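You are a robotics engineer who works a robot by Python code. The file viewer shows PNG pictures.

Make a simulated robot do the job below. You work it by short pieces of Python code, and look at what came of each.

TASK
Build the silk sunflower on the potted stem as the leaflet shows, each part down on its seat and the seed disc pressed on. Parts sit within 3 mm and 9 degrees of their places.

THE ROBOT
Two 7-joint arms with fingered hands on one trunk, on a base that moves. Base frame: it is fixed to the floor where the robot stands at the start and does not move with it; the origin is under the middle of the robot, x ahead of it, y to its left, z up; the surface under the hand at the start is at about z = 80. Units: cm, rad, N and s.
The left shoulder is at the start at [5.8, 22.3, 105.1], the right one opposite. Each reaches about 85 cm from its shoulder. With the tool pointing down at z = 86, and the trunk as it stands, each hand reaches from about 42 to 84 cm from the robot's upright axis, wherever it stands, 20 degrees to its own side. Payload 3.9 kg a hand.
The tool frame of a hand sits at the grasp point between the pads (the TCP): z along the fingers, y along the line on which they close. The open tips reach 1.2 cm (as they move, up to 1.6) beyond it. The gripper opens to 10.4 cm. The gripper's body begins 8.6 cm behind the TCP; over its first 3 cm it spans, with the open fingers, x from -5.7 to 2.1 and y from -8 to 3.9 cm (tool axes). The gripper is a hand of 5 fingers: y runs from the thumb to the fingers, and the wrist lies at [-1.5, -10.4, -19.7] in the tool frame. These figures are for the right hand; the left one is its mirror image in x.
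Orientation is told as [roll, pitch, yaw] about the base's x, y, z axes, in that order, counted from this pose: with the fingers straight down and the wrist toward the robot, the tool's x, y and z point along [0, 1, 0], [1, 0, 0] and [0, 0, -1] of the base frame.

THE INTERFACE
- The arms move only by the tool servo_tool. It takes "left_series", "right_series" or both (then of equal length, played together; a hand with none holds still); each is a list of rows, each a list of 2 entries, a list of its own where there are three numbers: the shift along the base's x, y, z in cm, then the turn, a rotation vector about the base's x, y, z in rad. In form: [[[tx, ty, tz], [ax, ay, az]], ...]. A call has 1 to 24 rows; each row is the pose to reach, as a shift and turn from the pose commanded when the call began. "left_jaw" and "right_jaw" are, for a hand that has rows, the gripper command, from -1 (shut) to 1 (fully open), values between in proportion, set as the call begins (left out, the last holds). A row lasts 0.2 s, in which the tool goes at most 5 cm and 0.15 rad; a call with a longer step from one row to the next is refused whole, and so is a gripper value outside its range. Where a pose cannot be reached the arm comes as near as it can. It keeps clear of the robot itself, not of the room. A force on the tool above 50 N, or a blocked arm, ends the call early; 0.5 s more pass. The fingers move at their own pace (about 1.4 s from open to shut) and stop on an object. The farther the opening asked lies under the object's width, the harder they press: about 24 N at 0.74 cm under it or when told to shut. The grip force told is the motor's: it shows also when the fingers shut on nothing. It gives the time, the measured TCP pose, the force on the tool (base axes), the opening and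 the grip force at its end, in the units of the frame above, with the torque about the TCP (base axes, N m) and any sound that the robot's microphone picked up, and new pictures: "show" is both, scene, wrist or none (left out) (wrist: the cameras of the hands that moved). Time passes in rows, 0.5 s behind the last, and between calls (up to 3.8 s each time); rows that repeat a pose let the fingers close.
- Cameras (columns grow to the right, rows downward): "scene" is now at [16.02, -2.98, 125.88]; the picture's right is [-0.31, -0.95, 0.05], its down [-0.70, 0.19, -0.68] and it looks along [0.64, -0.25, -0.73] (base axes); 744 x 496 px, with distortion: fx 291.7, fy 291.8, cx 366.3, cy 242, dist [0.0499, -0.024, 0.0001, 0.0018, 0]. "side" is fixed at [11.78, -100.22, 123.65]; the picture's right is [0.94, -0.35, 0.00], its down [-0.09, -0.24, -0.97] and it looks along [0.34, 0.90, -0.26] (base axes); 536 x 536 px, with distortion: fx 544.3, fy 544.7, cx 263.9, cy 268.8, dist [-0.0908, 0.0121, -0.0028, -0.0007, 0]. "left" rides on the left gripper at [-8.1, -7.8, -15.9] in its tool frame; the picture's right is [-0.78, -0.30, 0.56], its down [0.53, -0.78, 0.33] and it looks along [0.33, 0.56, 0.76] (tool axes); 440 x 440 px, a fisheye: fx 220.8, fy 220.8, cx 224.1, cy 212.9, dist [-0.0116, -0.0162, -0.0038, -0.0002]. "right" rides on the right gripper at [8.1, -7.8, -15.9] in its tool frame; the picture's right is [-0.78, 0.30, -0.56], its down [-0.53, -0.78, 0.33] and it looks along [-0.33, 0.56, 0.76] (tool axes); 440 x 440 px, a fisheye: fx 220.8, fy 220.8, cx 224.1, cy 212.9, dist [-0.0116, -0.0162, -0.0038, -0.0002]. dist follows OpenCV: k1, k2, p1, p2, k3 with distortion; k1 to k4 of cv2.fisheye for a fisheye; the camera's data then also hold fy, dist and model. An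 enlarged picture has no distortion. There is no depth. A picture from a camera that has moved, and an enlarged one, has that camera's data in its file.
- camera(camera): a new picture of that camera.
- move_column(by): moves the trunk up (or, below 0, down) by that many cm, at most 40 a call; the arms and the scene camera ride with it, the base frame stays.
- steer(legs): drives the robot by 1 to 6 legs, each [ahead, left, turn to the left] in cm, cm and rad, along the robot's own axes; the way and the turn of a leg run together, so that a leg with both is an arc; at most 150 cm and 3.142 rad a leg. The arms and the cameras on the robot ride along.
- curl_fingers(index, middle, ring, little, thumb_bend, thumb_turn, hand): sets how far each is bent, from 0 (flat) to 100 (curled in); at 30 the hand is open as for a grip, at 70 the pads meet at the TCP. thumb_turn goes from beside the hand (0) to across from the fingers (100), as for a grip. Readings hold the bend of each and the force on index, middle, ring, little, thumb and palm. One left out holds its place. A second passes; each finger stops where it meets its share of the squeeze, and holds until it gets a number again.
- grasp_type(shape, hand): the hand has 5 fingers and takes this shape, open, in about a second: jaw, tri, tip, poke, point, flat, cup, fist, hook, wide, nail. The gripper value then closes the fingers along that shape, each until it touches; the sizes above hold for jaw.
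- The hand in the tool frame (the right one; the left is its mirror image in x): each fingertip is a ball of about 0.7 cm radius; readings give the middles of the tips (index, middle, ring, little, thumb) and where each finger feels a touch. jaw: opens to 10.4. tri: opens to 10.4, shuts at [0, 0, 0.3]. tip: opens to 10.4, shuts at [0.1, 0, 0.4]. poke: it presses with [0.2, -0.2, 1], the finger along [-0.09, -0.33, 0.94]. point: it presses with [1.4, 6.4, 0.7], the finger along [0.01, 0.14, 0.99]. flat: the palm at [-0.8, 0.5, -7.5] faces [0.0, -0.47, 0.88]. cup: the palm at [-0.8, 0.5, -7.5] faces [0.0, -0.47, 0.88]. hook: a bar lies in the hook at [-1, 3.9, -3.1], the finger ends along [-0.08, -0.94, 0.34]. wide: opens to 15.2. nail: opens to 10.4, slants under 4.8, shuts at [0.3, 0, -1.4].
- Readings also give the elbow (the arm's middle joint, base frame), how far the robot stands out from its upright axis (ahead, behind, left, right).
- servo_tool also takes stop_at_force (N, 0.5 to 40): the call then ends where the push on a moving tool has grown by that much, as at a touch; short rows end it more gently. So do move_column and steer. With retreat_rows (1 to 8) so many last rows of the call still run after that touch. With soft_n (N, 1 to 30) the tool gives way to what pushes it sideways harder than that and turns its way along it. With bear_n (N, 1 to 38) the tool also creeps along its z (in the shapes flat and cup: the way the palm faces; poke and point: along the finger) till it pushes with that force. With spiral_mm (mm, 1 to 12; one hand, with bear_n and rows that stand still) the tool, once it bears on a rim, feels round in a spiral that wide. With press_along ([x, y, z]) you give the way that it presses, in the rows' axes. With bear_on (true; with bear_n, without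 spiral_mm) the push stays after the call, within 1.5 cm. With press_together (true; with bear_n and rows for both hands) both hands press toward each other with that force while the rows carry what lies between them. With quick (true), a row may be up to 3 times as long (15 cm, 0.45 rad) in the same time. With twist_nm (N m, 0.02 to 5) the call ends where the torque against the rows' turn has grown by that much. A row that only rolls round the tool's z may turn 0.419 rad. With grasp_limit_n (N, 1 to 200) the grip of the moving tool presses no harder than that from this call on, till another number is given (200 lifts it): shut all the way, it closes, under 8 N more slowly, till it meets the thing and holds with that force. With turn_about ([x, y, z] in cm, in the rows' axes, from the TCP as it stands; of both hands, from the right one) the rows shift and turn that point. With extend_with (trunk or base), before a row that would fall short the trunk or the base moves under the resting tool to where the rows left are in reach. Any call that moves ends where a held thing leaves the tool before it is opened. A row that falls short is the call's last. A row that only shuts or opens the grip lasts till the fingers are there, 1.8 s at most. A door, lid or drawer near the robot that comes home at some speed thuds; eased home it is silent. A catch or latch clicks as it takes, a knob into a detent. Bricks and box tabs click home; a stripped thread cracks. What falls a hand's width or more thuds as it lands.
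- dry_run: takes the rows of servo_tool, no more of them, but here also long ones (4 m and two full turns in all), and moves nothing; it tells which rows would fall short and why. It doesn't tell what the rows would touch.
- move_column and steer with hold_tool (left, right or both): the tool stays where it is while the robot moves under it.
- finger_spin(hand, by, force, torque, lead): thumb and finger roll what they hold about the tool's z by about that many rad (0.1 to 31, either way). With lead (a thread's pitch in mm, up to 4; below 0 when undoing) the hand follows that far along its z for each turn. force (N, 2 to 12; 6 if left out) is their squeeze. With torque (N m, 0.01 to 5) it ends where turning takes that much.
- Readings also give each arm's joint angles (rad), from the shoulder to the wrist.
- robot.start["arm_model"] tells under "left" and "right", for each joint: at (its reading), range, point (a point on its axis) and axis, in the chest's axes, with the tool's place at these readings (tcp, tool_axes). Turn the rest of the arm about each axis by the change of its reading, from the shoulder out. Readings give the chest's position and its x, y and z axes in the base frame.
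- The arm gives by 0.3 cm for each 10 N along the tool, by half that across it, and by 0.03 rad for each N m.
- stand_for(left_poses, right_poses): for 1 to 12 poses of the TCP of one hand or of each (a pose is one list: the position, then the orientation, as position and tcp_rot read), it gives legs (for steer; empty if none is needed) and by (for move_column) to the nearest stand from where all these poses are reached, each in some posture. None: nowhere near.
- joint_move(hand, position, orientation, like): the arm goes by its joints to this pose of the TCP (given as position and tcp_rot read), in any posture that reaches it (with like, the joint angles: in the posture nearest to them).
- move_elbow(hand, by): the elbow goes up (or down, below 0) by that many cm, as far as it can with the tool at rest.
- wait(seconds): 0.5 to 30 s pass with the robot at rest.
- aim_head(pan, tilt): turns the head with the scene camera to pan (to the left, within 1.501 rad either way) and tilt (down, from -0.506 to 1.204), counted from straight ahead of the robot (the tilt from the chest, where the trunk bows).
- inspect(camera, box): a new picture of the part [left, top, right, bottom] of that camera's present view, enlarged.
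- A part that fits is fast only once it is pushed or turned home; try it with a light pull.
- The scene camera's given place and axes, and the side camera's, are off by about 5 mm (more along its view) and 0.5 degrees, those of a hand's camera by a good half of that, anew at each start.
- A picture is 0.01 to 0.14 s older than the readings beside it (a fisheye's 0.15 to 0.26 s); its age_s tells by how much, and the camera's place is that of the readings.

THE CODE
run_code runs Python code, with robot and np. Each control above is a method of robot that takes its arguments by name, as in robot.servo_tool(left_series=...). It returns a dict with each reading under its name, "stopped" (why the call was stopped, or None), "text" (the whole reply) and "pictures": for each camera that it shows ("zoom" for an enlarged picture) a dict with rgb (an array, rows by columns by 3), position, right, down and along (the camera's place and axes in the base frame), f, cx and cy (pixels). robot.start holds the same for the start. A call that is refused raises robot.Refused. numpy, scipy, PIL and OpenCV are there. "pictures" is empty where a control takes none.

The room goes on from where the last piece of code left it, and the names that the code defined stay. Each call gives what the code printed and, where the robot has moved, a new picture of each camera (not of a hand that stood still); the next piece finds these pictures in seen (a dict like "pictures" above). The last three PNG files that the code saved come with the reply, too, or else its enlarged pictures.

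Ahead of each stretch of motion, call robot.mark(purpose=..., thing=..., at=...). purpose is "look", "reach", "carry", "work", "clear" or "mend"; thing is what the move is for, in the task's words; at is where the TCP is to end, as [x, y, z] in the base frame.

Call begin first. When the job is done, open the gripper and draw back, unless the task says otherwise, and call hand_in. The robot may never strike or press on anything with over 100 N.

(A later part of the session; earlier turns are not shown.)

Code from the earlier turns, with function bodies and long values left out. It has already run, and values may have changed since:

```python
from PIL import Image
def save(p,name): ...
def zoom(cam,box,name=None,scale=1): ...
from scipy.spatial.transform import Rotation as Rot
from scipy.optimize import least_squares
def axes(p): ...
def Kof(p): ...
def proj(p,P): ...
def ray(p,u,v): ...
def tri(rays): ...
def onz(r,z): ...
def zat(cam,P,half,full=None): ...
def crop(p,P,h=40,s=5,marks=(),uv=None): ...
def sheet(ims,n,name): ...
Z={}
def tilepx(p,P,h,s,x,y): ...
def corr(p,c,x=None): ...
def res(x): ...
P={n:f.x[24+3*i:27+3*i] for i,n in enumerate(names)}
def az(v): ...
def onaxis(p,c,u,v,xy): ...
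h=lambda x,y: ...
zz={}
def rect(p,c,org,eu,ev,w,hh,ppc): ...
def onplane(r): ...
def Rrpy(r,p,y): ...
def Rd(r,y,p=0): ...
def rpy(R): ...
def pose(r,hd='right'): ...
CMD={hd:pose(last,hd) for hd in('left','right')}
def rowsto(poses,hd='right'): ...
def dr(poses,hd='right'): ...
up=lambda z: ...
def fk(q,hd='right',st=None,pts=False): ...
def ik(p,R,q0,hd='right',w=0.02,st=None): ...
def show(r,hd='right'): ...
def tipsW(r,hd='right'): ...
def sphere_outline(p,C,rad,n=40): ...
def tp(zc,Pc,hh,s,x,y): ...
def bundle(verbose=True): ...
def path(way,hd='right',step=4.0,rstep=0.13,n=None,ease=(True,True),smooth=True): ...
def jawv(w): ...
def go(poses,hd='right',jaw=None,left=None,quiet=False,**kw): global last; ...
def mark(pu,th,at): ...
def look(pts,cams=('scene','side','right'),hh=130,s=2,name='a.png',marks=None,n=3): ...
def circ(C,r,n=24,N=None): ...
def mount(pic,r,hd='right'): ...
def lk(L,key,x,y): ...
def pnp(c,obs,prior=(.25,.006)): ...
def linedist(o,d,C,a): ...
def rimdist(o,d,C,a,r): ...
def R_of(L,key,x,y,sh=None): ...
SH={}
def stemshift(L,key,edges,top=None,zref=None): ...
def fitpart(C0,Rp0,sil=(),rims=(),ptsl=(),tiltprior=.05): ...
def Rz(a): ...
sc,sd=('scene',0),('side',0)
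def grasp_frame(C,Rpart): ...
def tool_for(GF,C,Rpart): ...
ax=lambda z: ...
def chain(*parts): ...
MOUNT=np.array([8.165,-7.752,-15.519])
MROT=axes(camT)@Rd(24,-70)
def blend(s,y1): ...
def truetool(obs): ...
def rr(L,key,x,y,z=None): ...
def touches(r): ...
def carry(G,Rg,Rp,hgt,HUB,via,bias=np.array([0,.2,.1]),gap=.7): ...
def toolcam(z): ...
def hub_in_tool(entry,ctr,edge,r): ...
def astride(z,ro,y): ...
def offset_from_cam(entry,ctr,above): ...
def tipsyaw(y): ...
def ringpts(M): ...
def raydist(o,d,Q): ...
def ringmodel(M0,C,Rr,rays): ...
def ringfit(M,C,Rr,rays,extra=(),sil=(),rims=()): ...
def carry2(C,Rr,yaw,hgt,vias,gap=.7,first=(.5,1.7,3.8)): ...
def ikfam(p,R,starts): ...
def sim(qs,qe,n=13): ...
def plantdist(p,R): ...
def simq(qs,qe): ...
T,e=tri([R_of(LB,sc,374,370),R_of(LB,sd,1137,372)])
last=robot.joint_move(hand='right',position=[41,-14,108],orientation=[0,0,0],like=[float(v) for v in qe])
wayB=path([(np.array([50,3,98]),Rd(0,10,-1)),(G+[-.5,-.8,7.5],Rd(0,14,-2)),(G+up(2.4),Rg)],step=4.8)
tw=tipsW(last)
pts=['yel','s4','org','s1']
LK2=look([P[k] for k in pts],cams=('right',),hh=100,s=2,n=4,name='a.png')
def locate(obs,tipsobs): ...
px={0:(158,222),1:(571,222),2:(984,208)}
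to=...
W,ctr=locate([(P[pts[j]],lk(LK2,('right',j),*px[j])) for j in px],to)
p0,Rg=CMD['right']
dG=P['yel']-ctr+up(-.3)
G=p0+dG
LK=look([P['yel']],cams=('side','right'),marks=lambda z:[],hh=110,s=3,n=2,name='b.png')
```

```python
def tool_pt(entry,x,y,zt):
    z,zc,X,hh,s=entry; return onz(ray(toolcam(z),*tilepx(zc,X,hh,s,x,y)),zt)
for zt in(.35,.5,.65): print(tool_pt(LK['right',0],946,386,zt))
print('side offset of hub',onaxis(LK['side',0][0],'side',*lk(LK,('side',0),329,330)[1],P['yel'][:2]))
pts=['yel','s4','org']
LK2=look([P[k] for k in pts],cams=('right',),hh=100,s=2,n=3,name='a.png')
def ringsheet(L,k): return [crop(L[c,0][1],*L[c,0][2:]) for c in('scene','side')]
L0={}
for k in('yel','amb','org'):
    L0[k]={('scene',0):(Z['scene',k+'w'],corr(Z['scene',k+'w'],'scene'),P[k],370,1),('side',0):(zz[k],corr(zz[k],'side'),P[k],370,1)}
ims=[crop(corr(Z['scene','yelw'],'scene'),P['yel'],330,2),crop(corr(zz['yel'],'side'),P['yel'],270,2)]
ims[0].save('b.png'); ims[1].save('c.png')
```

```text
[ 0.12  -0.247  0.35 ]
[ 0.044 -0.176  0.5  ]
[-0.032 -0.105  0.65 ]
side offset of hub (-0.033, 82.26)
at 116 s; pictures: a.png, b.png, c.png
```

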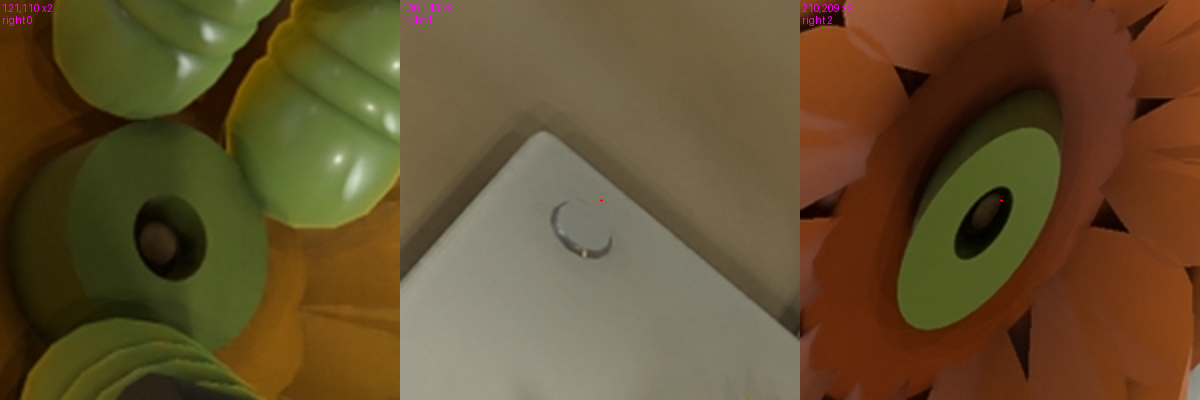

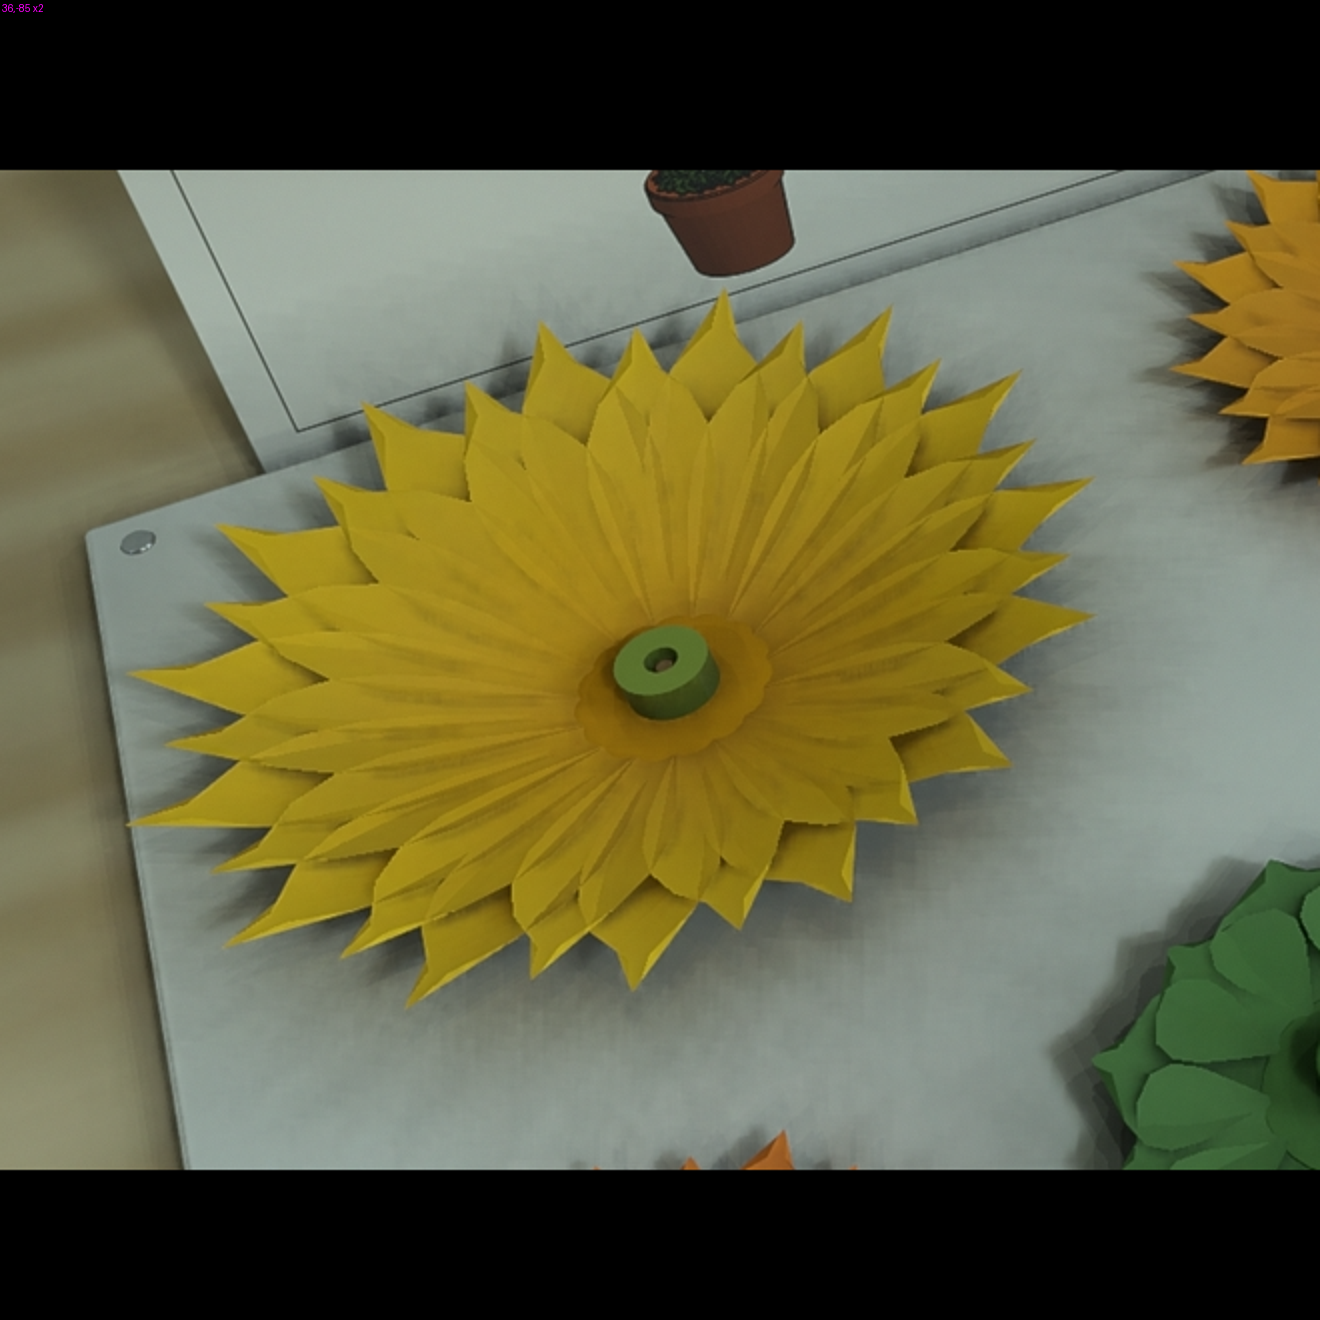

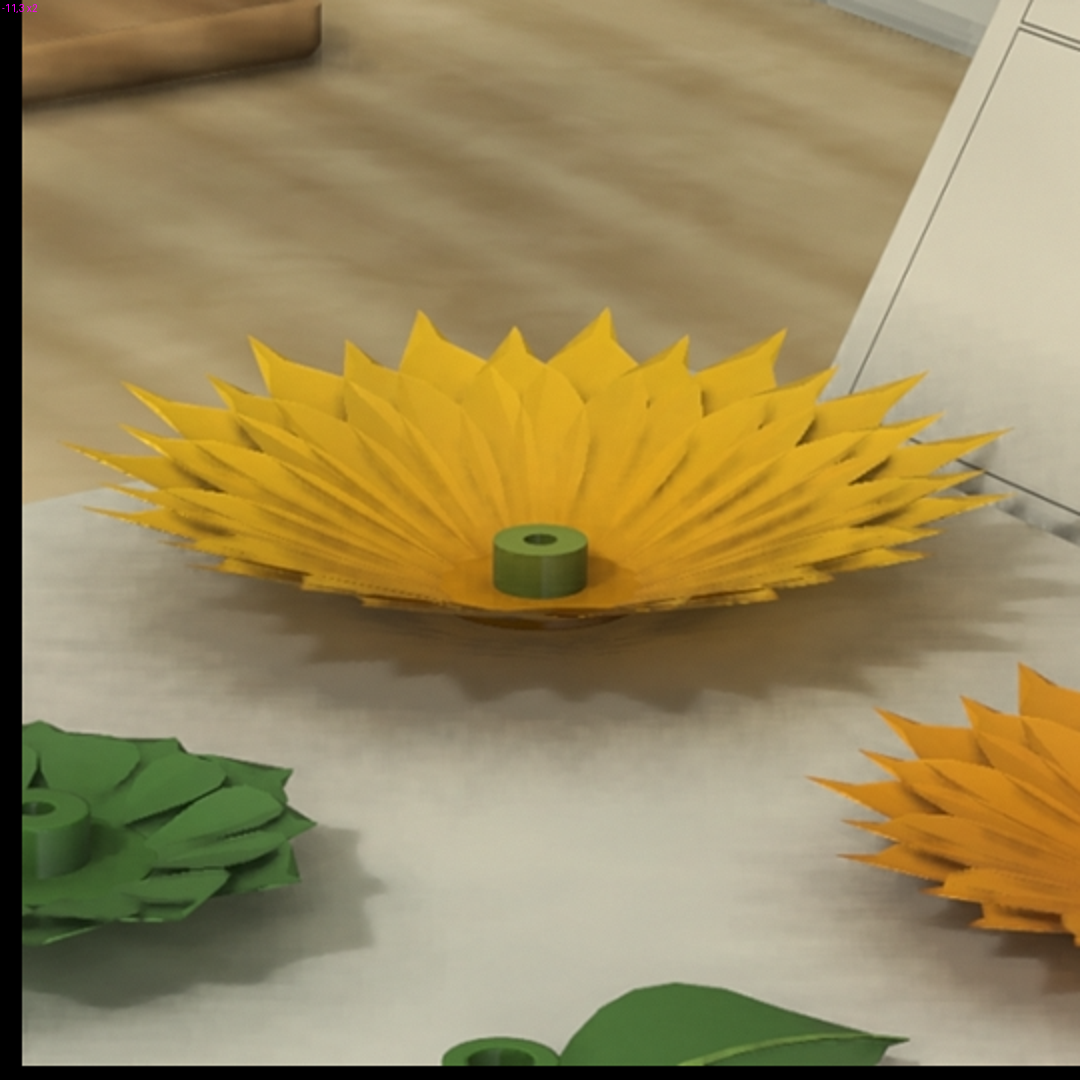

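```python
Ly={('scene',0):(Z['scene','yelw'],corr(Z['scene','yelw'],'scene'),P['yel'],330,2),('side',0):(zz['yel'],corr(zz['yel'],'side'),P['yel'],270,2)}
SH.clear()
rays=[R_of(Ly,sc,*q) for q in[(724,288),(801,321),(892,306),(940,359),(1021,371),(1034,440),(1093,478),(1069,555),(1095,616),(1032,690),(1011,767),(917,825),(851,902),(741,930),(633,991),(531,979),(406,1008),(340,958),(223,946),(212,872),(126,825),(166,745),(128,674),(206,604),(216,524),(316,478),(363,402),(467,382),(541,321),(636,328)]]+[R_of(Ly,sd,*q) for q in[(61,443),(122,381),(208,375),(249,335),(346,339),(420,309),(515,325),(607,307),(688,335),(787,328),(837,367),(928,372),(945,413),(1013,430)]]
MY=ringmodel([15,8.95,1.8,8.2,1.5],P['yel'],Rz(12.6),rays)
ey=Rg[:,1]*[1,1,0]
go([(G+up(.2)+.1*ey,Rg),(G+up(.27)+.15*ey,Rg),(G+up(.3)+.15*ey,Rg),(G+up(.55)+.17*ey,Rg),(G+up(.9)+.17*ey,Rg)],jaw=-1,grasp_limit_n=1.8); print(touches(last))
LK=look([P['yel']+up(.5)],cams=('side','right'),marks=lambda z:[],hh=110,s=3,n=2,name='b.png')
LA=look([P['yel']+up(.5)],cams=('side',),marks=lambda z:[(proj(z,ringpts(MY)@Rz(12.6).T+P['yel']+up(.5)),(255,0,0))],hh=270,s=2,n=1,name='a.png')
```

```text
model [15.     9.118  1.773  8.378  1.563] -0.07585013876183479 [-0.011 -0.003  0.   ] res [0.03 0.01 0.01 0.   0.02 0.02 0.03 0.01 0.01 0.03 0.02 0.03 0.03 0.05 0.02 0.01 0.01 0.01 0.02 0.02 0.03 0.01 0.02 0.01 0.01 0.02 0.01 0.   0.01
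 0.02 0.07 0.03 0.05 0.01 0.03 0.03 0.05 0.03 0.03 0.03 0.04 0.03 0.   0.03]
stopped: None | t 117.5 | pos [54.99, 10.16, 83.06] rpy [-0.057 -1.833 15.011] F [0.0, -0.1, -0.1] M [-0.01, 0.01, -0.02] w 1.36 grip 2.1
  tips [[0.83, 1.12, 0.34], [-0.88, 1.01, 0.42], [-2.54, -0.7, -5.84], [-3.66, -0.86, -6.42], [-0.01, -1.69, 0.31]] ff [0.5, 0.3, 0.1, 0.1, 0.7, 0.0] bend [67.0, 68.0, 97.0, 98.0, 62.0, 100.0]
  q [1.829, 0.07, -1.869, 1.513, 1.009, -1.087, 1.417] elbow [37.87, -22.83, 110.72] chest [1.21, 0.18, 107.85] base [0.11, 0.06, -0.006]
   ["right joints allow a turn about the tool's z of: [1.396, -1.92]"]
  meas-cmd [ 0.062 -0.014 -0.085] [-0.098  0.146  0.01 ]
['right_touch: [[0.56, 0.5, 0.48], [-0.67, 0.46, 0.52], -, -, [0.05, -1.16, 0.6]]']
at 117 s; pictures: scene, right, side, b.png, a.png
```

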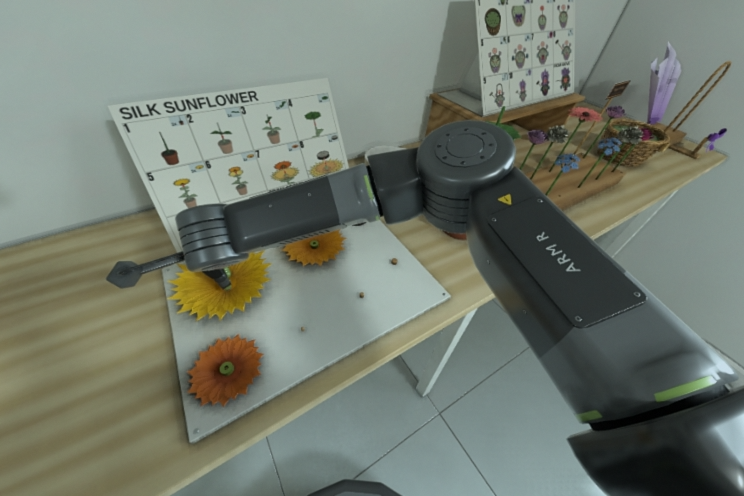

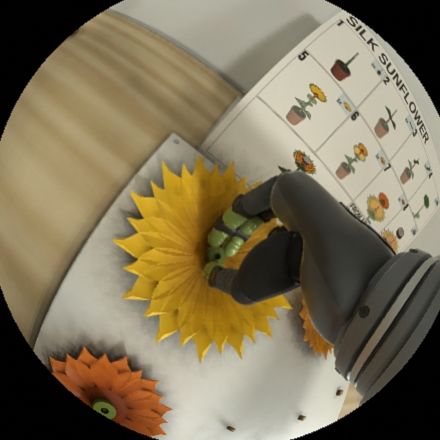

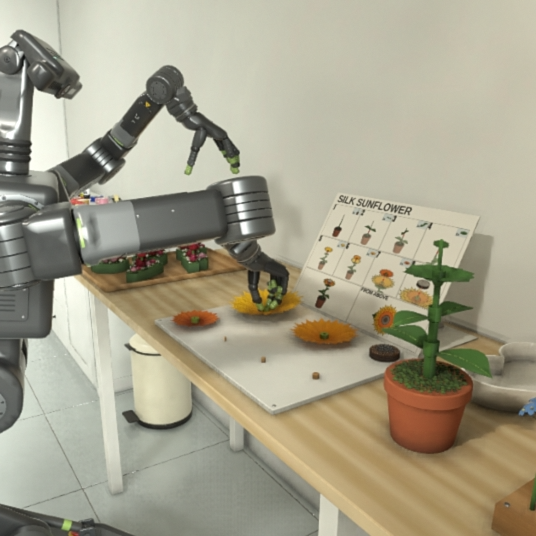

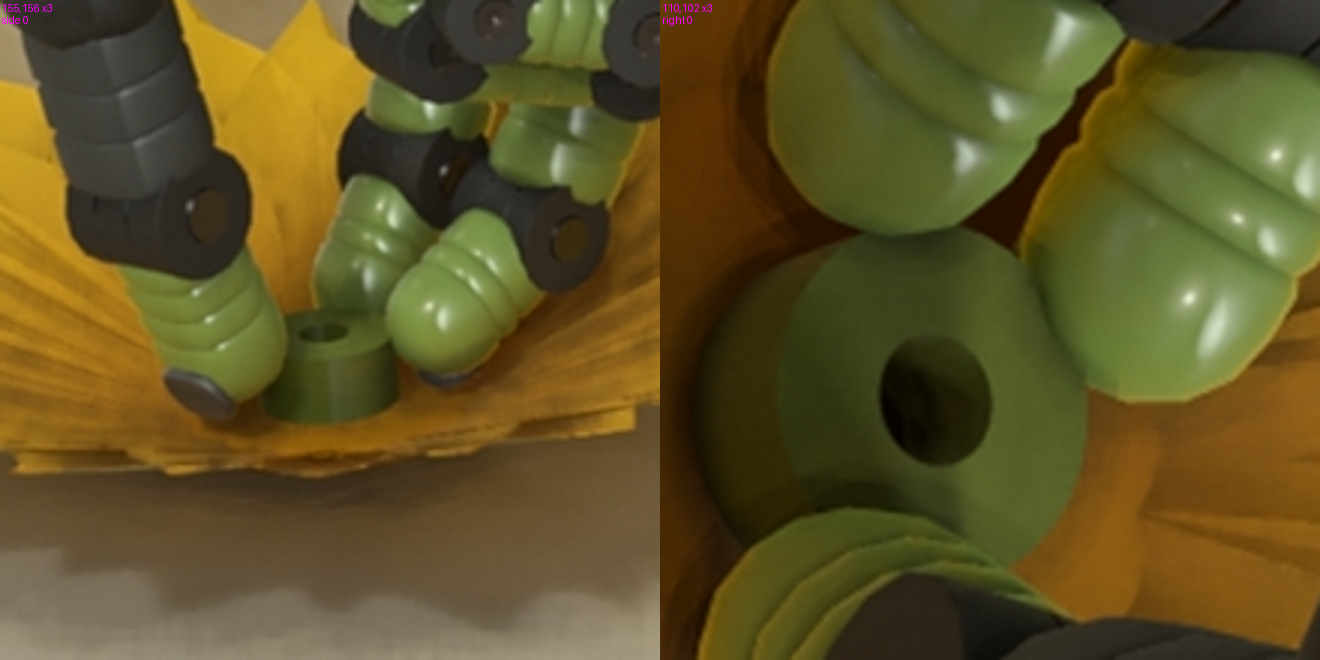

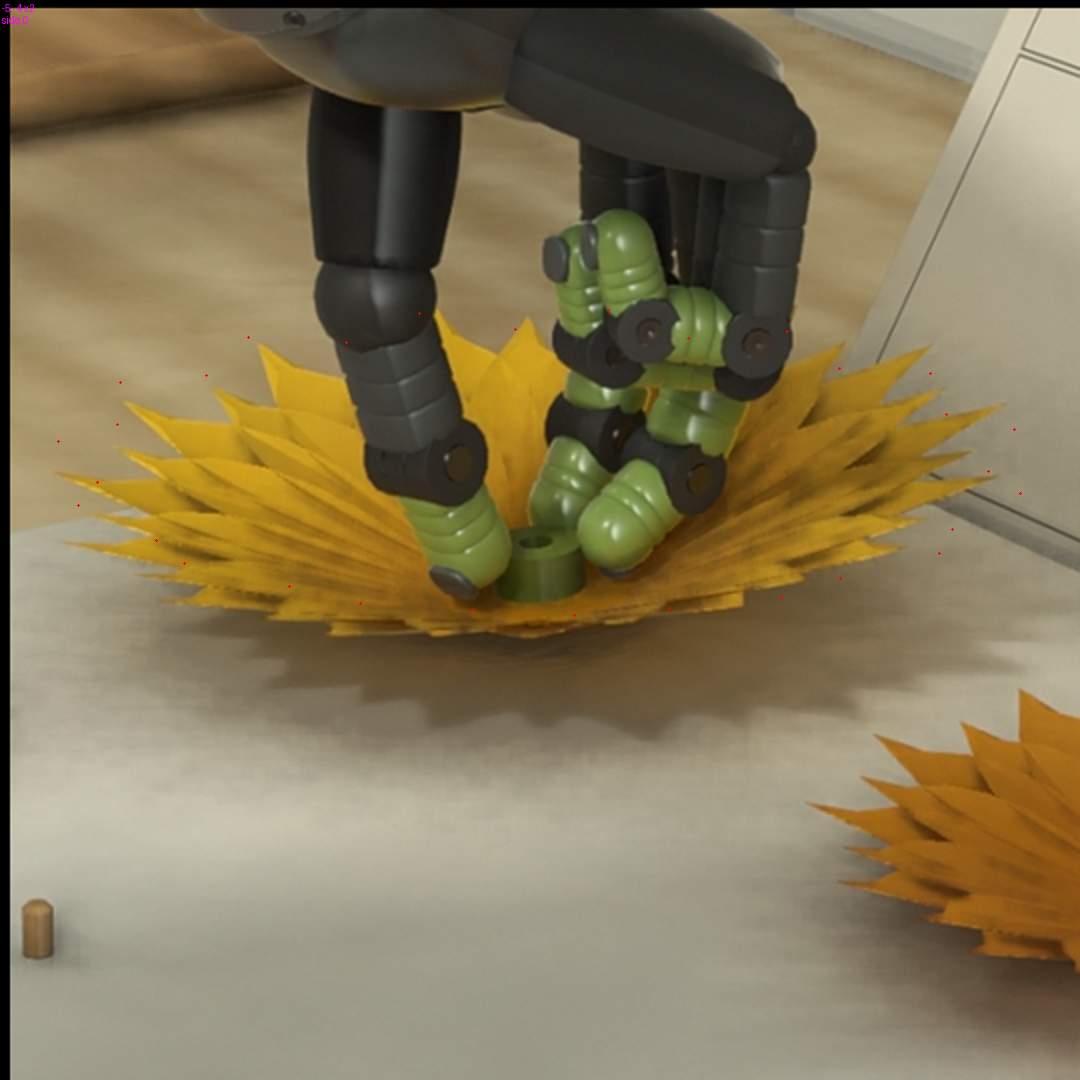

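```python
rays=[R_of(LA,sd,*q) for q in[(259,343),(214,390),(123,402),(117,449),(55,473),(76,512),(64,543),(438,310),(528,316),(846,341),(932,345),(938,390),(1005,404),(980,449),(1001,478),(922,519),(903,548)]]
zr=LK['right',0]; hubr=tool_pt(zr,936,400,.52); print(hubr)
C,Rr=ringfit(MY,P['yel']+[0,0,.45],Rot.from_rotvec(np.radians([1,-4,0])).as_matrix()@Rz(11),rays,[(R_of(LK,sd,323,333),[0,0,0]),((P['yel']+[0,0,30],np.array([0,0,-1.])),[0,0,-1.])])
way,H,GF=carry2(C,Rr,-21.6,1.15,[([54.9,8.5,90],.1),([55.3,-4,101],.4),([56.5,-22,110],.75)],gap=.6,first=(.5,1.6))
t=robot.dry_run(right_series=rowsto(way))['text']; print(len(way),t)
for p,R in way: print(p,np.degrees(rpy(R)))
```

```text
[ 0.065 -0.296  0.52 ]
res [ 0.03 -0.01  0.01 -0.04  0.01 -0.02  0.01  0.    0.02 -0.02 -0.01 -0.03 -0.02 -0.02 -0.07  0.06  0.03  0.15 -0.01 -0.03 -0.11 -0.07  0.01 -0.06
  0.05 -0.01  0.03  0.03 -0.01  0.   -0.01  0.02  0.03 -0.01  0.04  0.11 -0.01  0.01  0.02  0.02 -0.05 -0.1  -0.04  0.   -0.05  0.01  0.02  0.07
  0.01  0.01  0.03  0.03 -0.01 -0.   -0.02 -0.03 -0.  ]
top [54.708 10.209 82.687] axis [-0.092 -0.005  0.996] tilt deg 5.2839694489643705 yaw 8.935530891616784
[8, 9, 10, 11, 12, 13, 14, 6, 5, 1, 0, 29, 28, 27, 26, 25, 24]
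19 every row is in reach
right fingertips at the last pose, as now bent (base frame): [[59.7, -43.7, 111.0], [59.2, -45.3, 110.9], [57.4, -46.6, 117.2], [57.0, -47.7, 117.8], [56.8, -43.7, 111.2]]
[54.928 10.174 83.645] [ 0. -2. 15.]
[54.928 10.174 84.745] [ 0. -2. 15.]
[54.902  9.08  88.678] [ 0.169 -1.653 12.793]
[54.917  7.065 92.215] [ 0.339 -1.264 10.368]
[54.994  4.214 95.136] [ 0.483 -0.895  8.104]
[55.104  0.991 97.646] [ 0.606 -0.541  5.966]
[55.234 -2.389 99.942] [ 0.715 -0.183  3.834]
[ 55.382  -5.811 102.174] [0.815 0.196 1.597]
[ 55.572  -9.293 104.306] [ 0.9    0.58  -0.644]
[ 55.802 -12.866 106.279] [ 0.97   0.96  -2.847]
[ 56.067 -16.548 108.035] [ 1.023  1.333 -4.992]
[ 56.365 -20.353 109.495] [ 1.061  1.691 -7.047]
[ 56.717 -24.261 110.642] [ 1.085  2.029 -8.979]
[ 57.172 -28.192 111.665] [  1.097   2.346 -10.786]
[ 57.623 -32.198 112.33 ] [  1.099   2.628 -12.392]
[ 57.955 -36.269 112.381] [  1.095   2.854 -13.682]
[ 58.208 -40.337 112.082] [  1.089   3.034 -14.708]
[ 58.372 -42.968 111.752] [  1.084   3.134 -15.28 ]
[ 58.449 -44.148 111.426] [  1.081   3.172 -15.5  ]
at 117 s; pictures: scene, side
```

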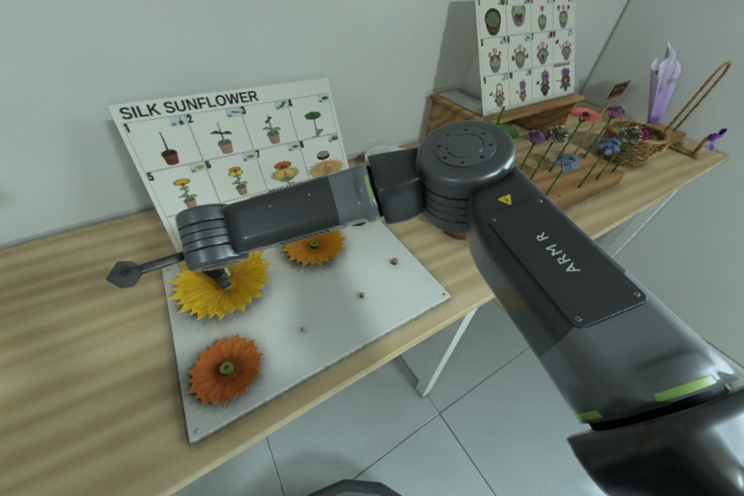

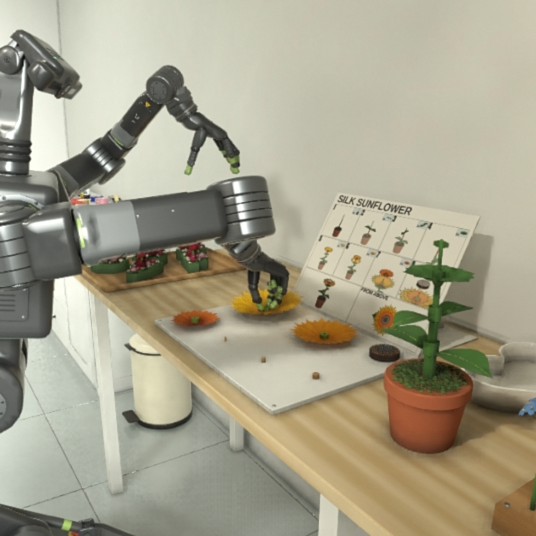

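```python
way,H,GF=carry2(C,Rr,-21.6,1.15,[([54.9,8.5,90],.1),([55.3,-4,101],.4),([56.5,-22,110],.75)],gap=.7,first=(.5,1.6))
mark('carry','yellow petal ring',H+up(-4.8)); go(way); print(touches(last))
hub=T+up(1.85)
def lookwide(X,name='a.png'):
    out={};ims=[]
    for c,half in(('scene',66),('side',78)):
        full=robot.camera(camera=c)['pictures'][c]; z=zat(c,X,half,corr(full,c)); zc=corr(z,c); out[c,0]=(z,zc,np.array(X,float),330 if c=='scene' else 270,3 if c=='scene' else 3)
        im=crop(zc,X,*out[c,0][3:]); w=im.width; ims.append(im.crop((0,w//2-330,w,w//2+330)))
    o=Image.new('RGB',(1980,1320)); o.paste(ims[0],(0,0)); o.paste(ims[1],(0,660)); o.save(name); return out
def RW(L,c,x,y):
    z,zc,X,hh,s=L[c,0]; yy=y-(660 if c=='side' else 0)+hh*s-330; return R_of(L,(c,0),x,yy)
LA=lookwide(T+up(2.4))
LB=look([T+up(.9)],cams=('scene','side'),marks=lambda z:[],hh=95,s=4,n=2,name='b.png')
LC=look([hub],cams=('right',),marks=lambda z:[],hh=110,s=3,n=1,name='c.png')
```

```text
stopped: None | t 122.4 | pos [58.49, -44.11, 111.55] rpy [  1.031   3.438 -15.47 ] F [0.1, 0.6, -0.3] M [-0.01, 0.02, -0.01] w 1.21 grip 1.2
  tips [[0.9, 1.02, 0.41], [-0.77, 0.92, 0.5], [-2.54, -0.7, -5.84], [-3.66, -0.86, -6.42], [0.0, -1.76, 0.21]] ff [0.4, 0.9, 0.0, 0.0, 0.9, 0.0] bend [67.0, 68.0, 97.0, 98.0, 62.0, 100.0]
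  q [2.288, 0.96, -1.696, 1.182, 1.491, -1.489, 0.468] elbow [22.13, -48.05, 118.67] chest [1.06, -0.03, 108.08] base [0.11, 0.06, -0.006]
   ["right joints allow a turn about the tool's z of: [1.571, -1.047]"]
  meas-cmd [0.041 0.038 0.024] [0.023 0.269 0.033]
['right_touch: [[0.59, 0.45, 0.65], [-0.59, 0.46, 0.62], -, -, [0.12, -1.1, 0.59]]']
at 122 s; pictures: scene, right, side, a.png, b.png, c.png
```

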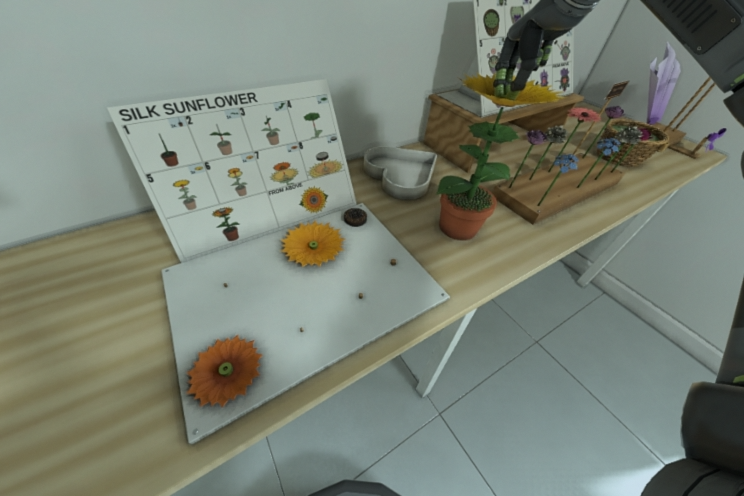

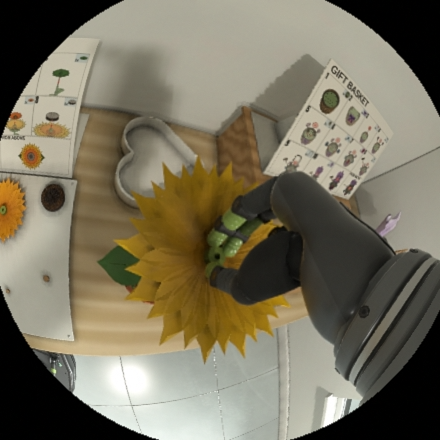

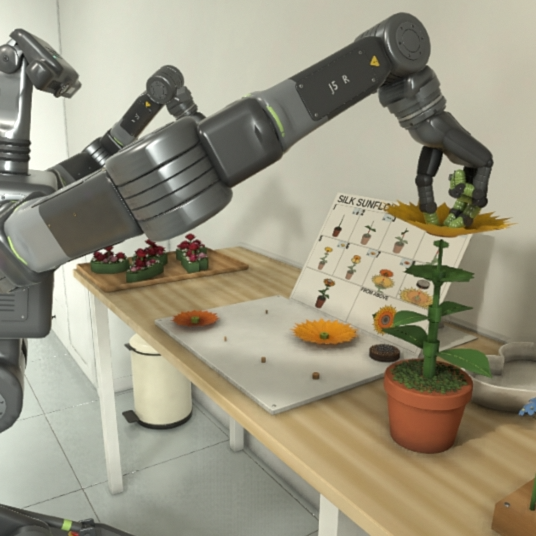

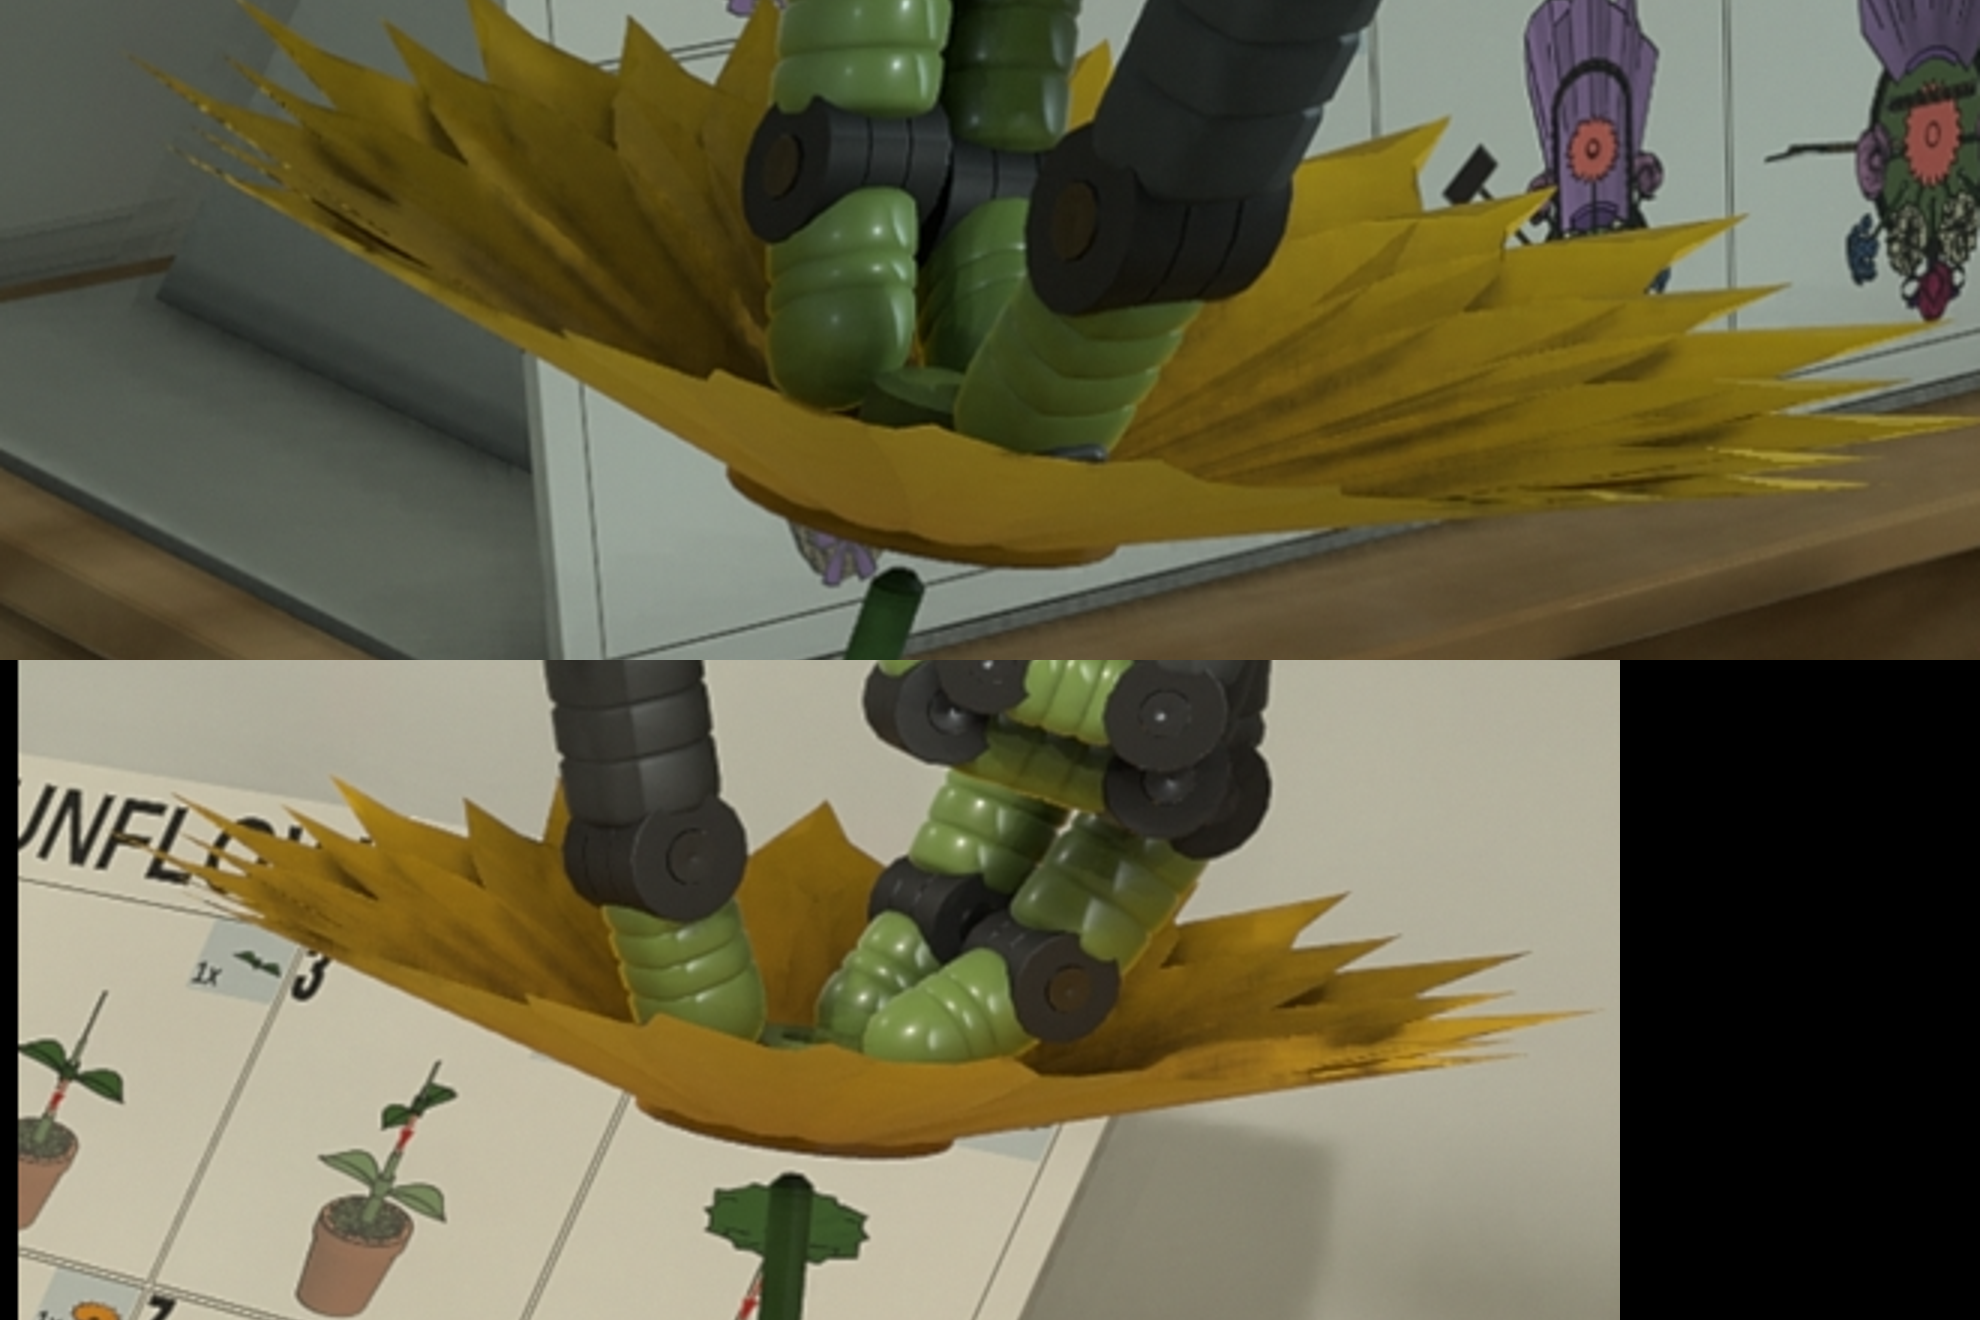

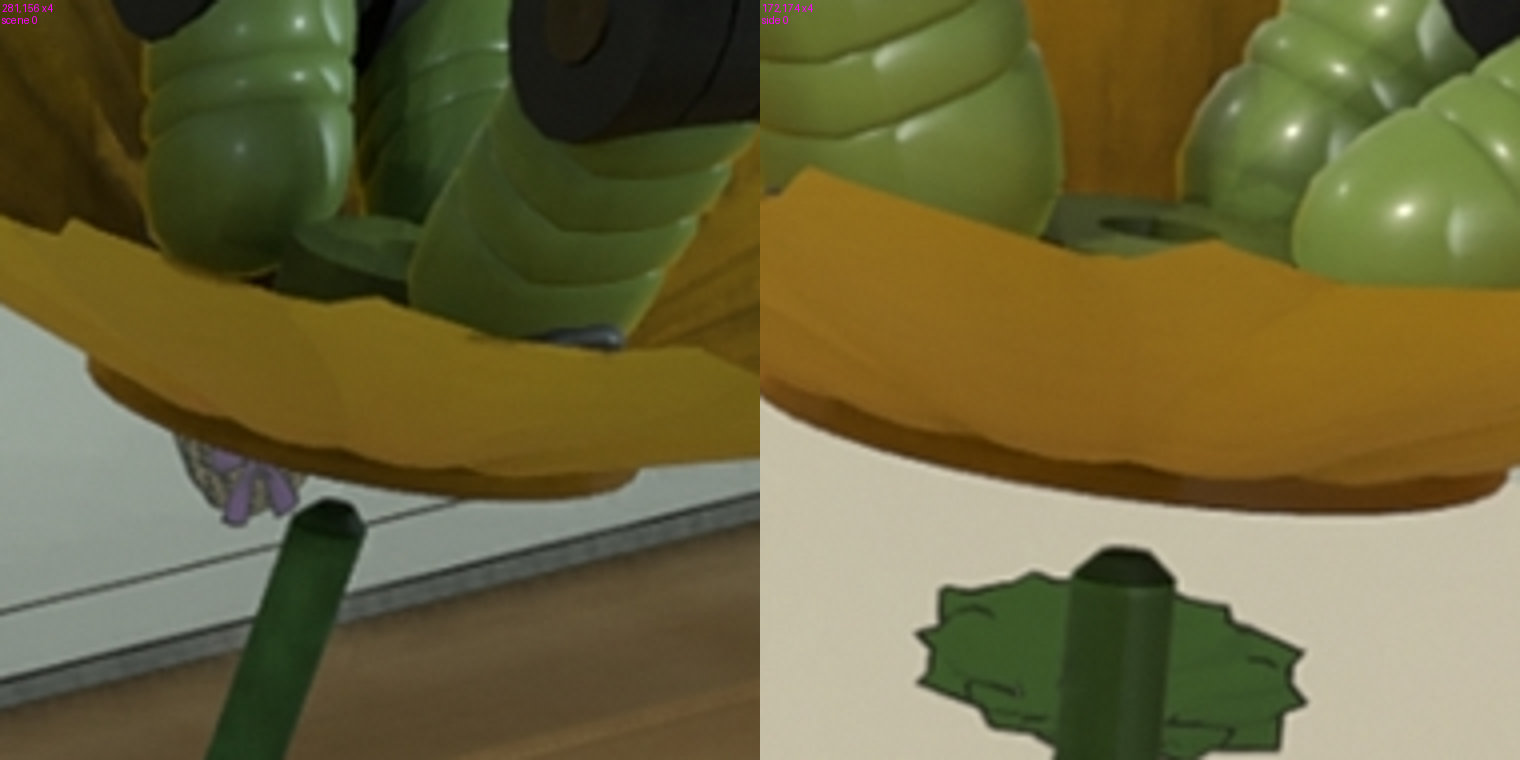

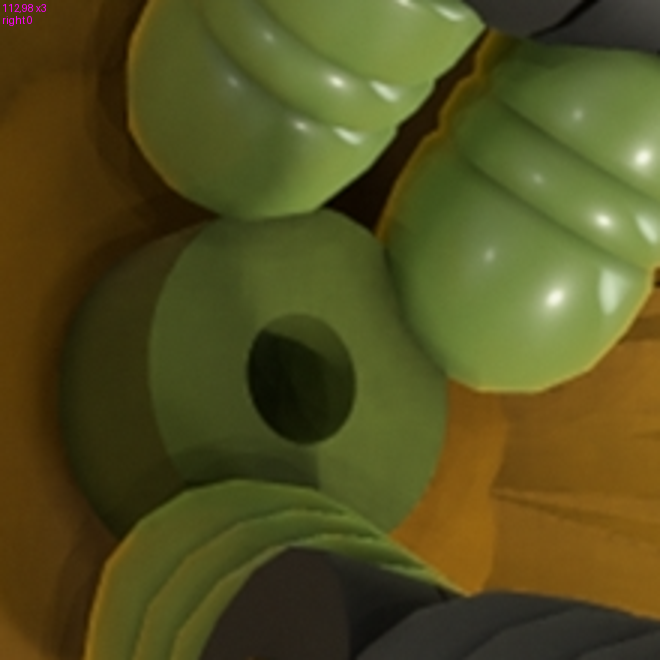

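```python
import inspect as _i
SH.clear()
print(stemshift(LB,sc,[(288,525),(207,755),(366,535),(285,755)],(333,506)))
print(stemshift(LB,sd,[(1070,582),(1176,586)],(1124,549)))
print(SH)
rays=[RW(LA,'scene',x,y) for x,y in [(127,54),(225,56),(386,21),(630,15),(1108,41),(1451,116),(1558,187),(1749,213),(1790,285),(1948,322),(1912,381),(167,147)]]
rays+=[RW(LA,'side',x,y) for x,y in [(332,775),(465,798),(283,805),(170,792),(827,800),(1351,891),(1401,935),(1533,952),(1516,993),(1606,1011)]]
C,Rr=ringfit(MY,hub,Rz(-21.6),rays,[(R_of(LB,sd,1163,229),[0,0,0])])
print(C,C-T,rpy(Rr) if False else '',Rr)
```

```text
shift scene [-0.014 -0.011 -0.009] [np.float64(-0.276), np.float64(-0.271), np.float64(0.277), np.float64(0.27)]
None
shift side [-0.     0.006  0.023] [np.float64(-0.276), np.float64(0.276)]
None
{'scene': array([-0.014, -0.011, -0.009]), 'side': array([-0.   ,  0.006,  0.023])}
res [ 0.    0.01 -0.01 -0.   -0.    0.01  0.    0.02 -0.03 -0.01 -0.01  0.01  0.    0.01 -0.01 -0.01 -0.01 -0.   -0.02 -0.01 -0.02 -0.01 -0.01  0.01
  0.    0.    0.01  0.03  0.    0.06  0.   -0.    0.01  0.    0.02 -0.04 -0.   -0.   -0.02 -0.    0.   -0.01  0.   -0.   -0.    0.01 -0.    0.02
  0.   -0.   -0.    0.01 -0.01  0.    0.01 -0.01 -0.   -0.    0.   -0.   -0.01  0.02  0.04 -0.01  0.01  0.01  0.01 -0.01 -0.01]
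top [ 58.269 -43.993 111.004] axis [ 0.047 -0.055  0.997] tilt deg 4.144639089801808 yaw -20.17604509928983
[6, 5, 3, 1, 28, 26, 25, 24, 23, 22, 21, 8, 10, 9, 11, 12, 6, 2, 1, 0, 29, 28]
[ 58.269 -43.993 111.004] [ 0.029 -0.006  1.764]  [[ 0.937  0.347  0.047]
 [-0.344  0.937 -0.055]
 [-0.063  0.036  0.997]]
at 122 s; pictures: none, as the robot has not moved
```

```python
GF=grasp_frame(C,Rr)
zs=[110.85,110.5,110.15,109.8,109.4,108.9,108.4,107.9,107.4,106.95,106.6,106.35,106.2]
yw=np.linspace(-20.2,-21.6,len(zs))
poses=[tool_for(GF,ax(z),Rz(y)) for z,y in zip(zs,yw)]
mark('carry','yellow petal ring',poses[-1][0])
r=go(poses,stop_at_force=3)
show(r) if False else None
touches(r) if False else None
print(r['text'])
```

```text
stopped: stopped in row 7 (right hand): the force on the tool changed by as much as was asked; the commanded pose now lies on the row's line, as far along as the tool got | t 124.4 | pos [58.33, -44.13, 109.75] rpy [ -1.432  -0.286 -15.986] F [-0.4, 0.1, -0.4] M [0.0, 0.0, 0.0] w 1.08 grip 1.5
  tips [[0.88, 0.93, 0.38], [-0.89, 0.76, 0.3], [-2.54, -0.7, -5.84], [-3.66, -0.86, -6.42], [-0.06, -1.53, 0.24]] ff [0.1, 0.0, 0.0, 0.0, 0.0, 0.0] bend [69.0, 70.0, 97.0, 98.0, 63.0, 100.0]
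  q [2.267, 1.019, -1.703, 1.323, 1.401, -1.436, 0.546] elbow [20.76, -49.22, 117.11] chest [1.07, -0.02, 108.07] base [0.11, 0.06, -0.006]
   ["right joints allow a turn about the tool's z of: [1.745, -1.222]", "stopped in row 7 (right hand): the force on the tool changed by as much as was asked; the commanded pose now lies on the row's line, as far along as the tool got"]
  meas-cmd [0. 0. 0.] [0. 0. 0.]
time: 124.4
left_position: [47.4, 27.57, 112.27]
left_tcp_rot: [0.001, 0.002, 0.0]
left_wrist_force: [-0.4, 0.2, 0.5]
left_ft_torque: [-0.02, 0.05, -0.02]
left_gripper_width: 10.36
left_finger_force: 0.1
left_shape: jaw
left_bend: [30.0, 30.0, 30.0, 30.0, 30.0, 97.0]
left_finger forces: [0.1, 0.0, 0.0, 0.0, 0.1, 0.0]
left_fingertips: [[-0.53, 5.82, 0.25], [1.08, 5.89, 0.44], [2.76, 6.1, 0.0], [4.31, 5.68, -1.87], [0.02, -5.88, 0.15]]
left_joint angles: [2.004, 1.002, -1.1, 1.862, -1.702, 1.789, -2.34]
left_elbow: [23.19, 48.85, 114.14]
right_position: [58.33, -44.13, 109.75]
right_tcp_rot: [-0.025, -0.005, -0.279]
right_wrist_force: [-0.4, 0.1, -0.4]
right_ft_torque: [0.0, 0.0, 0.0]
right_gripper_width: 1.08
right_finger_force: 1.5
right_shape: tri
right_bend: [69.0, 70.0, 97.0, 98.0, 63.0, 100.0]
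right_finger forces: [0.1, 0.0, 0.0, 0.0, 0.0, 0.0]
right_fingertips: [[0.88, 0.93, 0.38], [-0.89, 0.76, 0.3], [-2.54, -0.7, -5.84], [-3.66, -0.86, -6.42], [-0.06, -1.53, 0.24]]
right_joint angles: [2.267, 1.019, -1.703, 1.323, 1.401, -1.436, 0.546]
right_elbow: [20.76, -49.22, 117.11]
right joints allow a turn about the tool's z of: [1.745, -1.222]
trunk travel left (down, up): [-19.7, 19.4]
robot x, y, heading: [0.11, 0.06, -0.006]
stands out: [63.2, 41.6, 56.5, 55.7]
chest position: [1.07, -0.02, 108.07]
chest axes: [[0.9906, 0.0001, -0.1371], [0.0, 1.0, 0.0003], [0.1371, -0.0003, 0.9906]]
head pan, tilt: [-0.321, 0.654]
stopped in row 7 (right hand): the force on the tool changed by as much as was asked; the commanded pose now lies on the row's line, as far along as the tool got
at 125 s; pictures: scene, right, side
```

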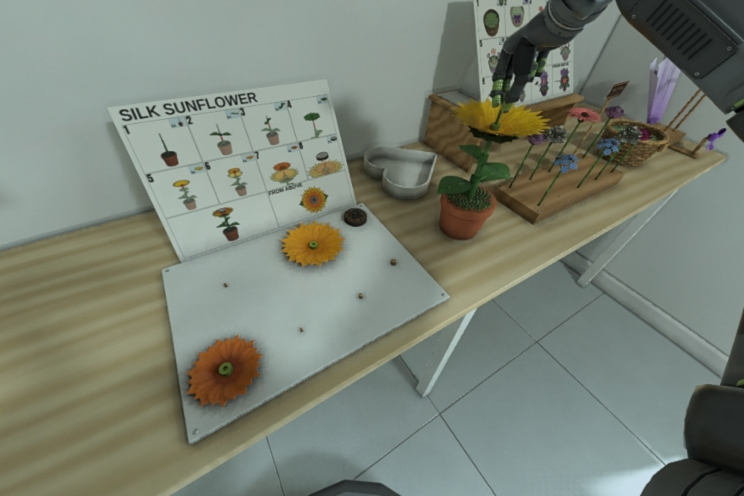

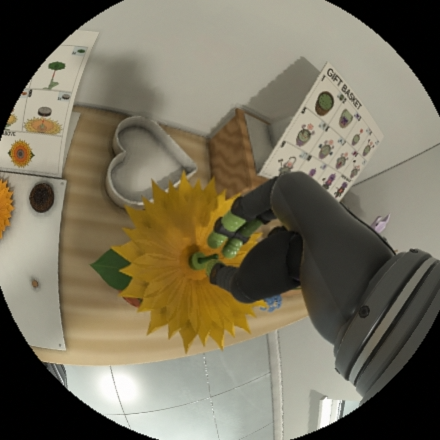

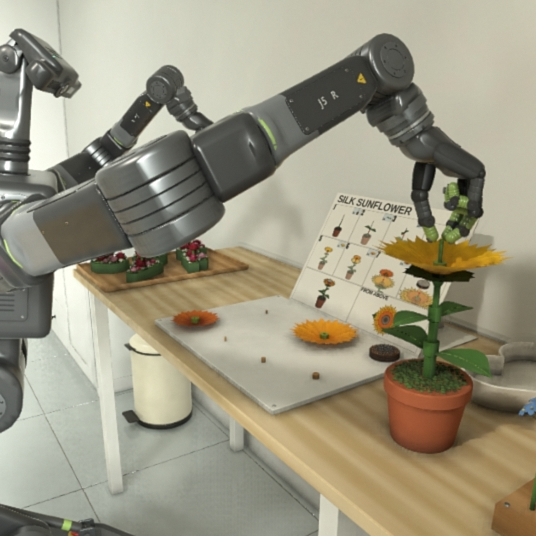

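```python
LA=lookwide(ax(106.3),'a.png')
LB=look([ax(107.5)],hh=45,s=2,name='b.png') if False else None
```

```text
at 125 s; pictures: a.png
```

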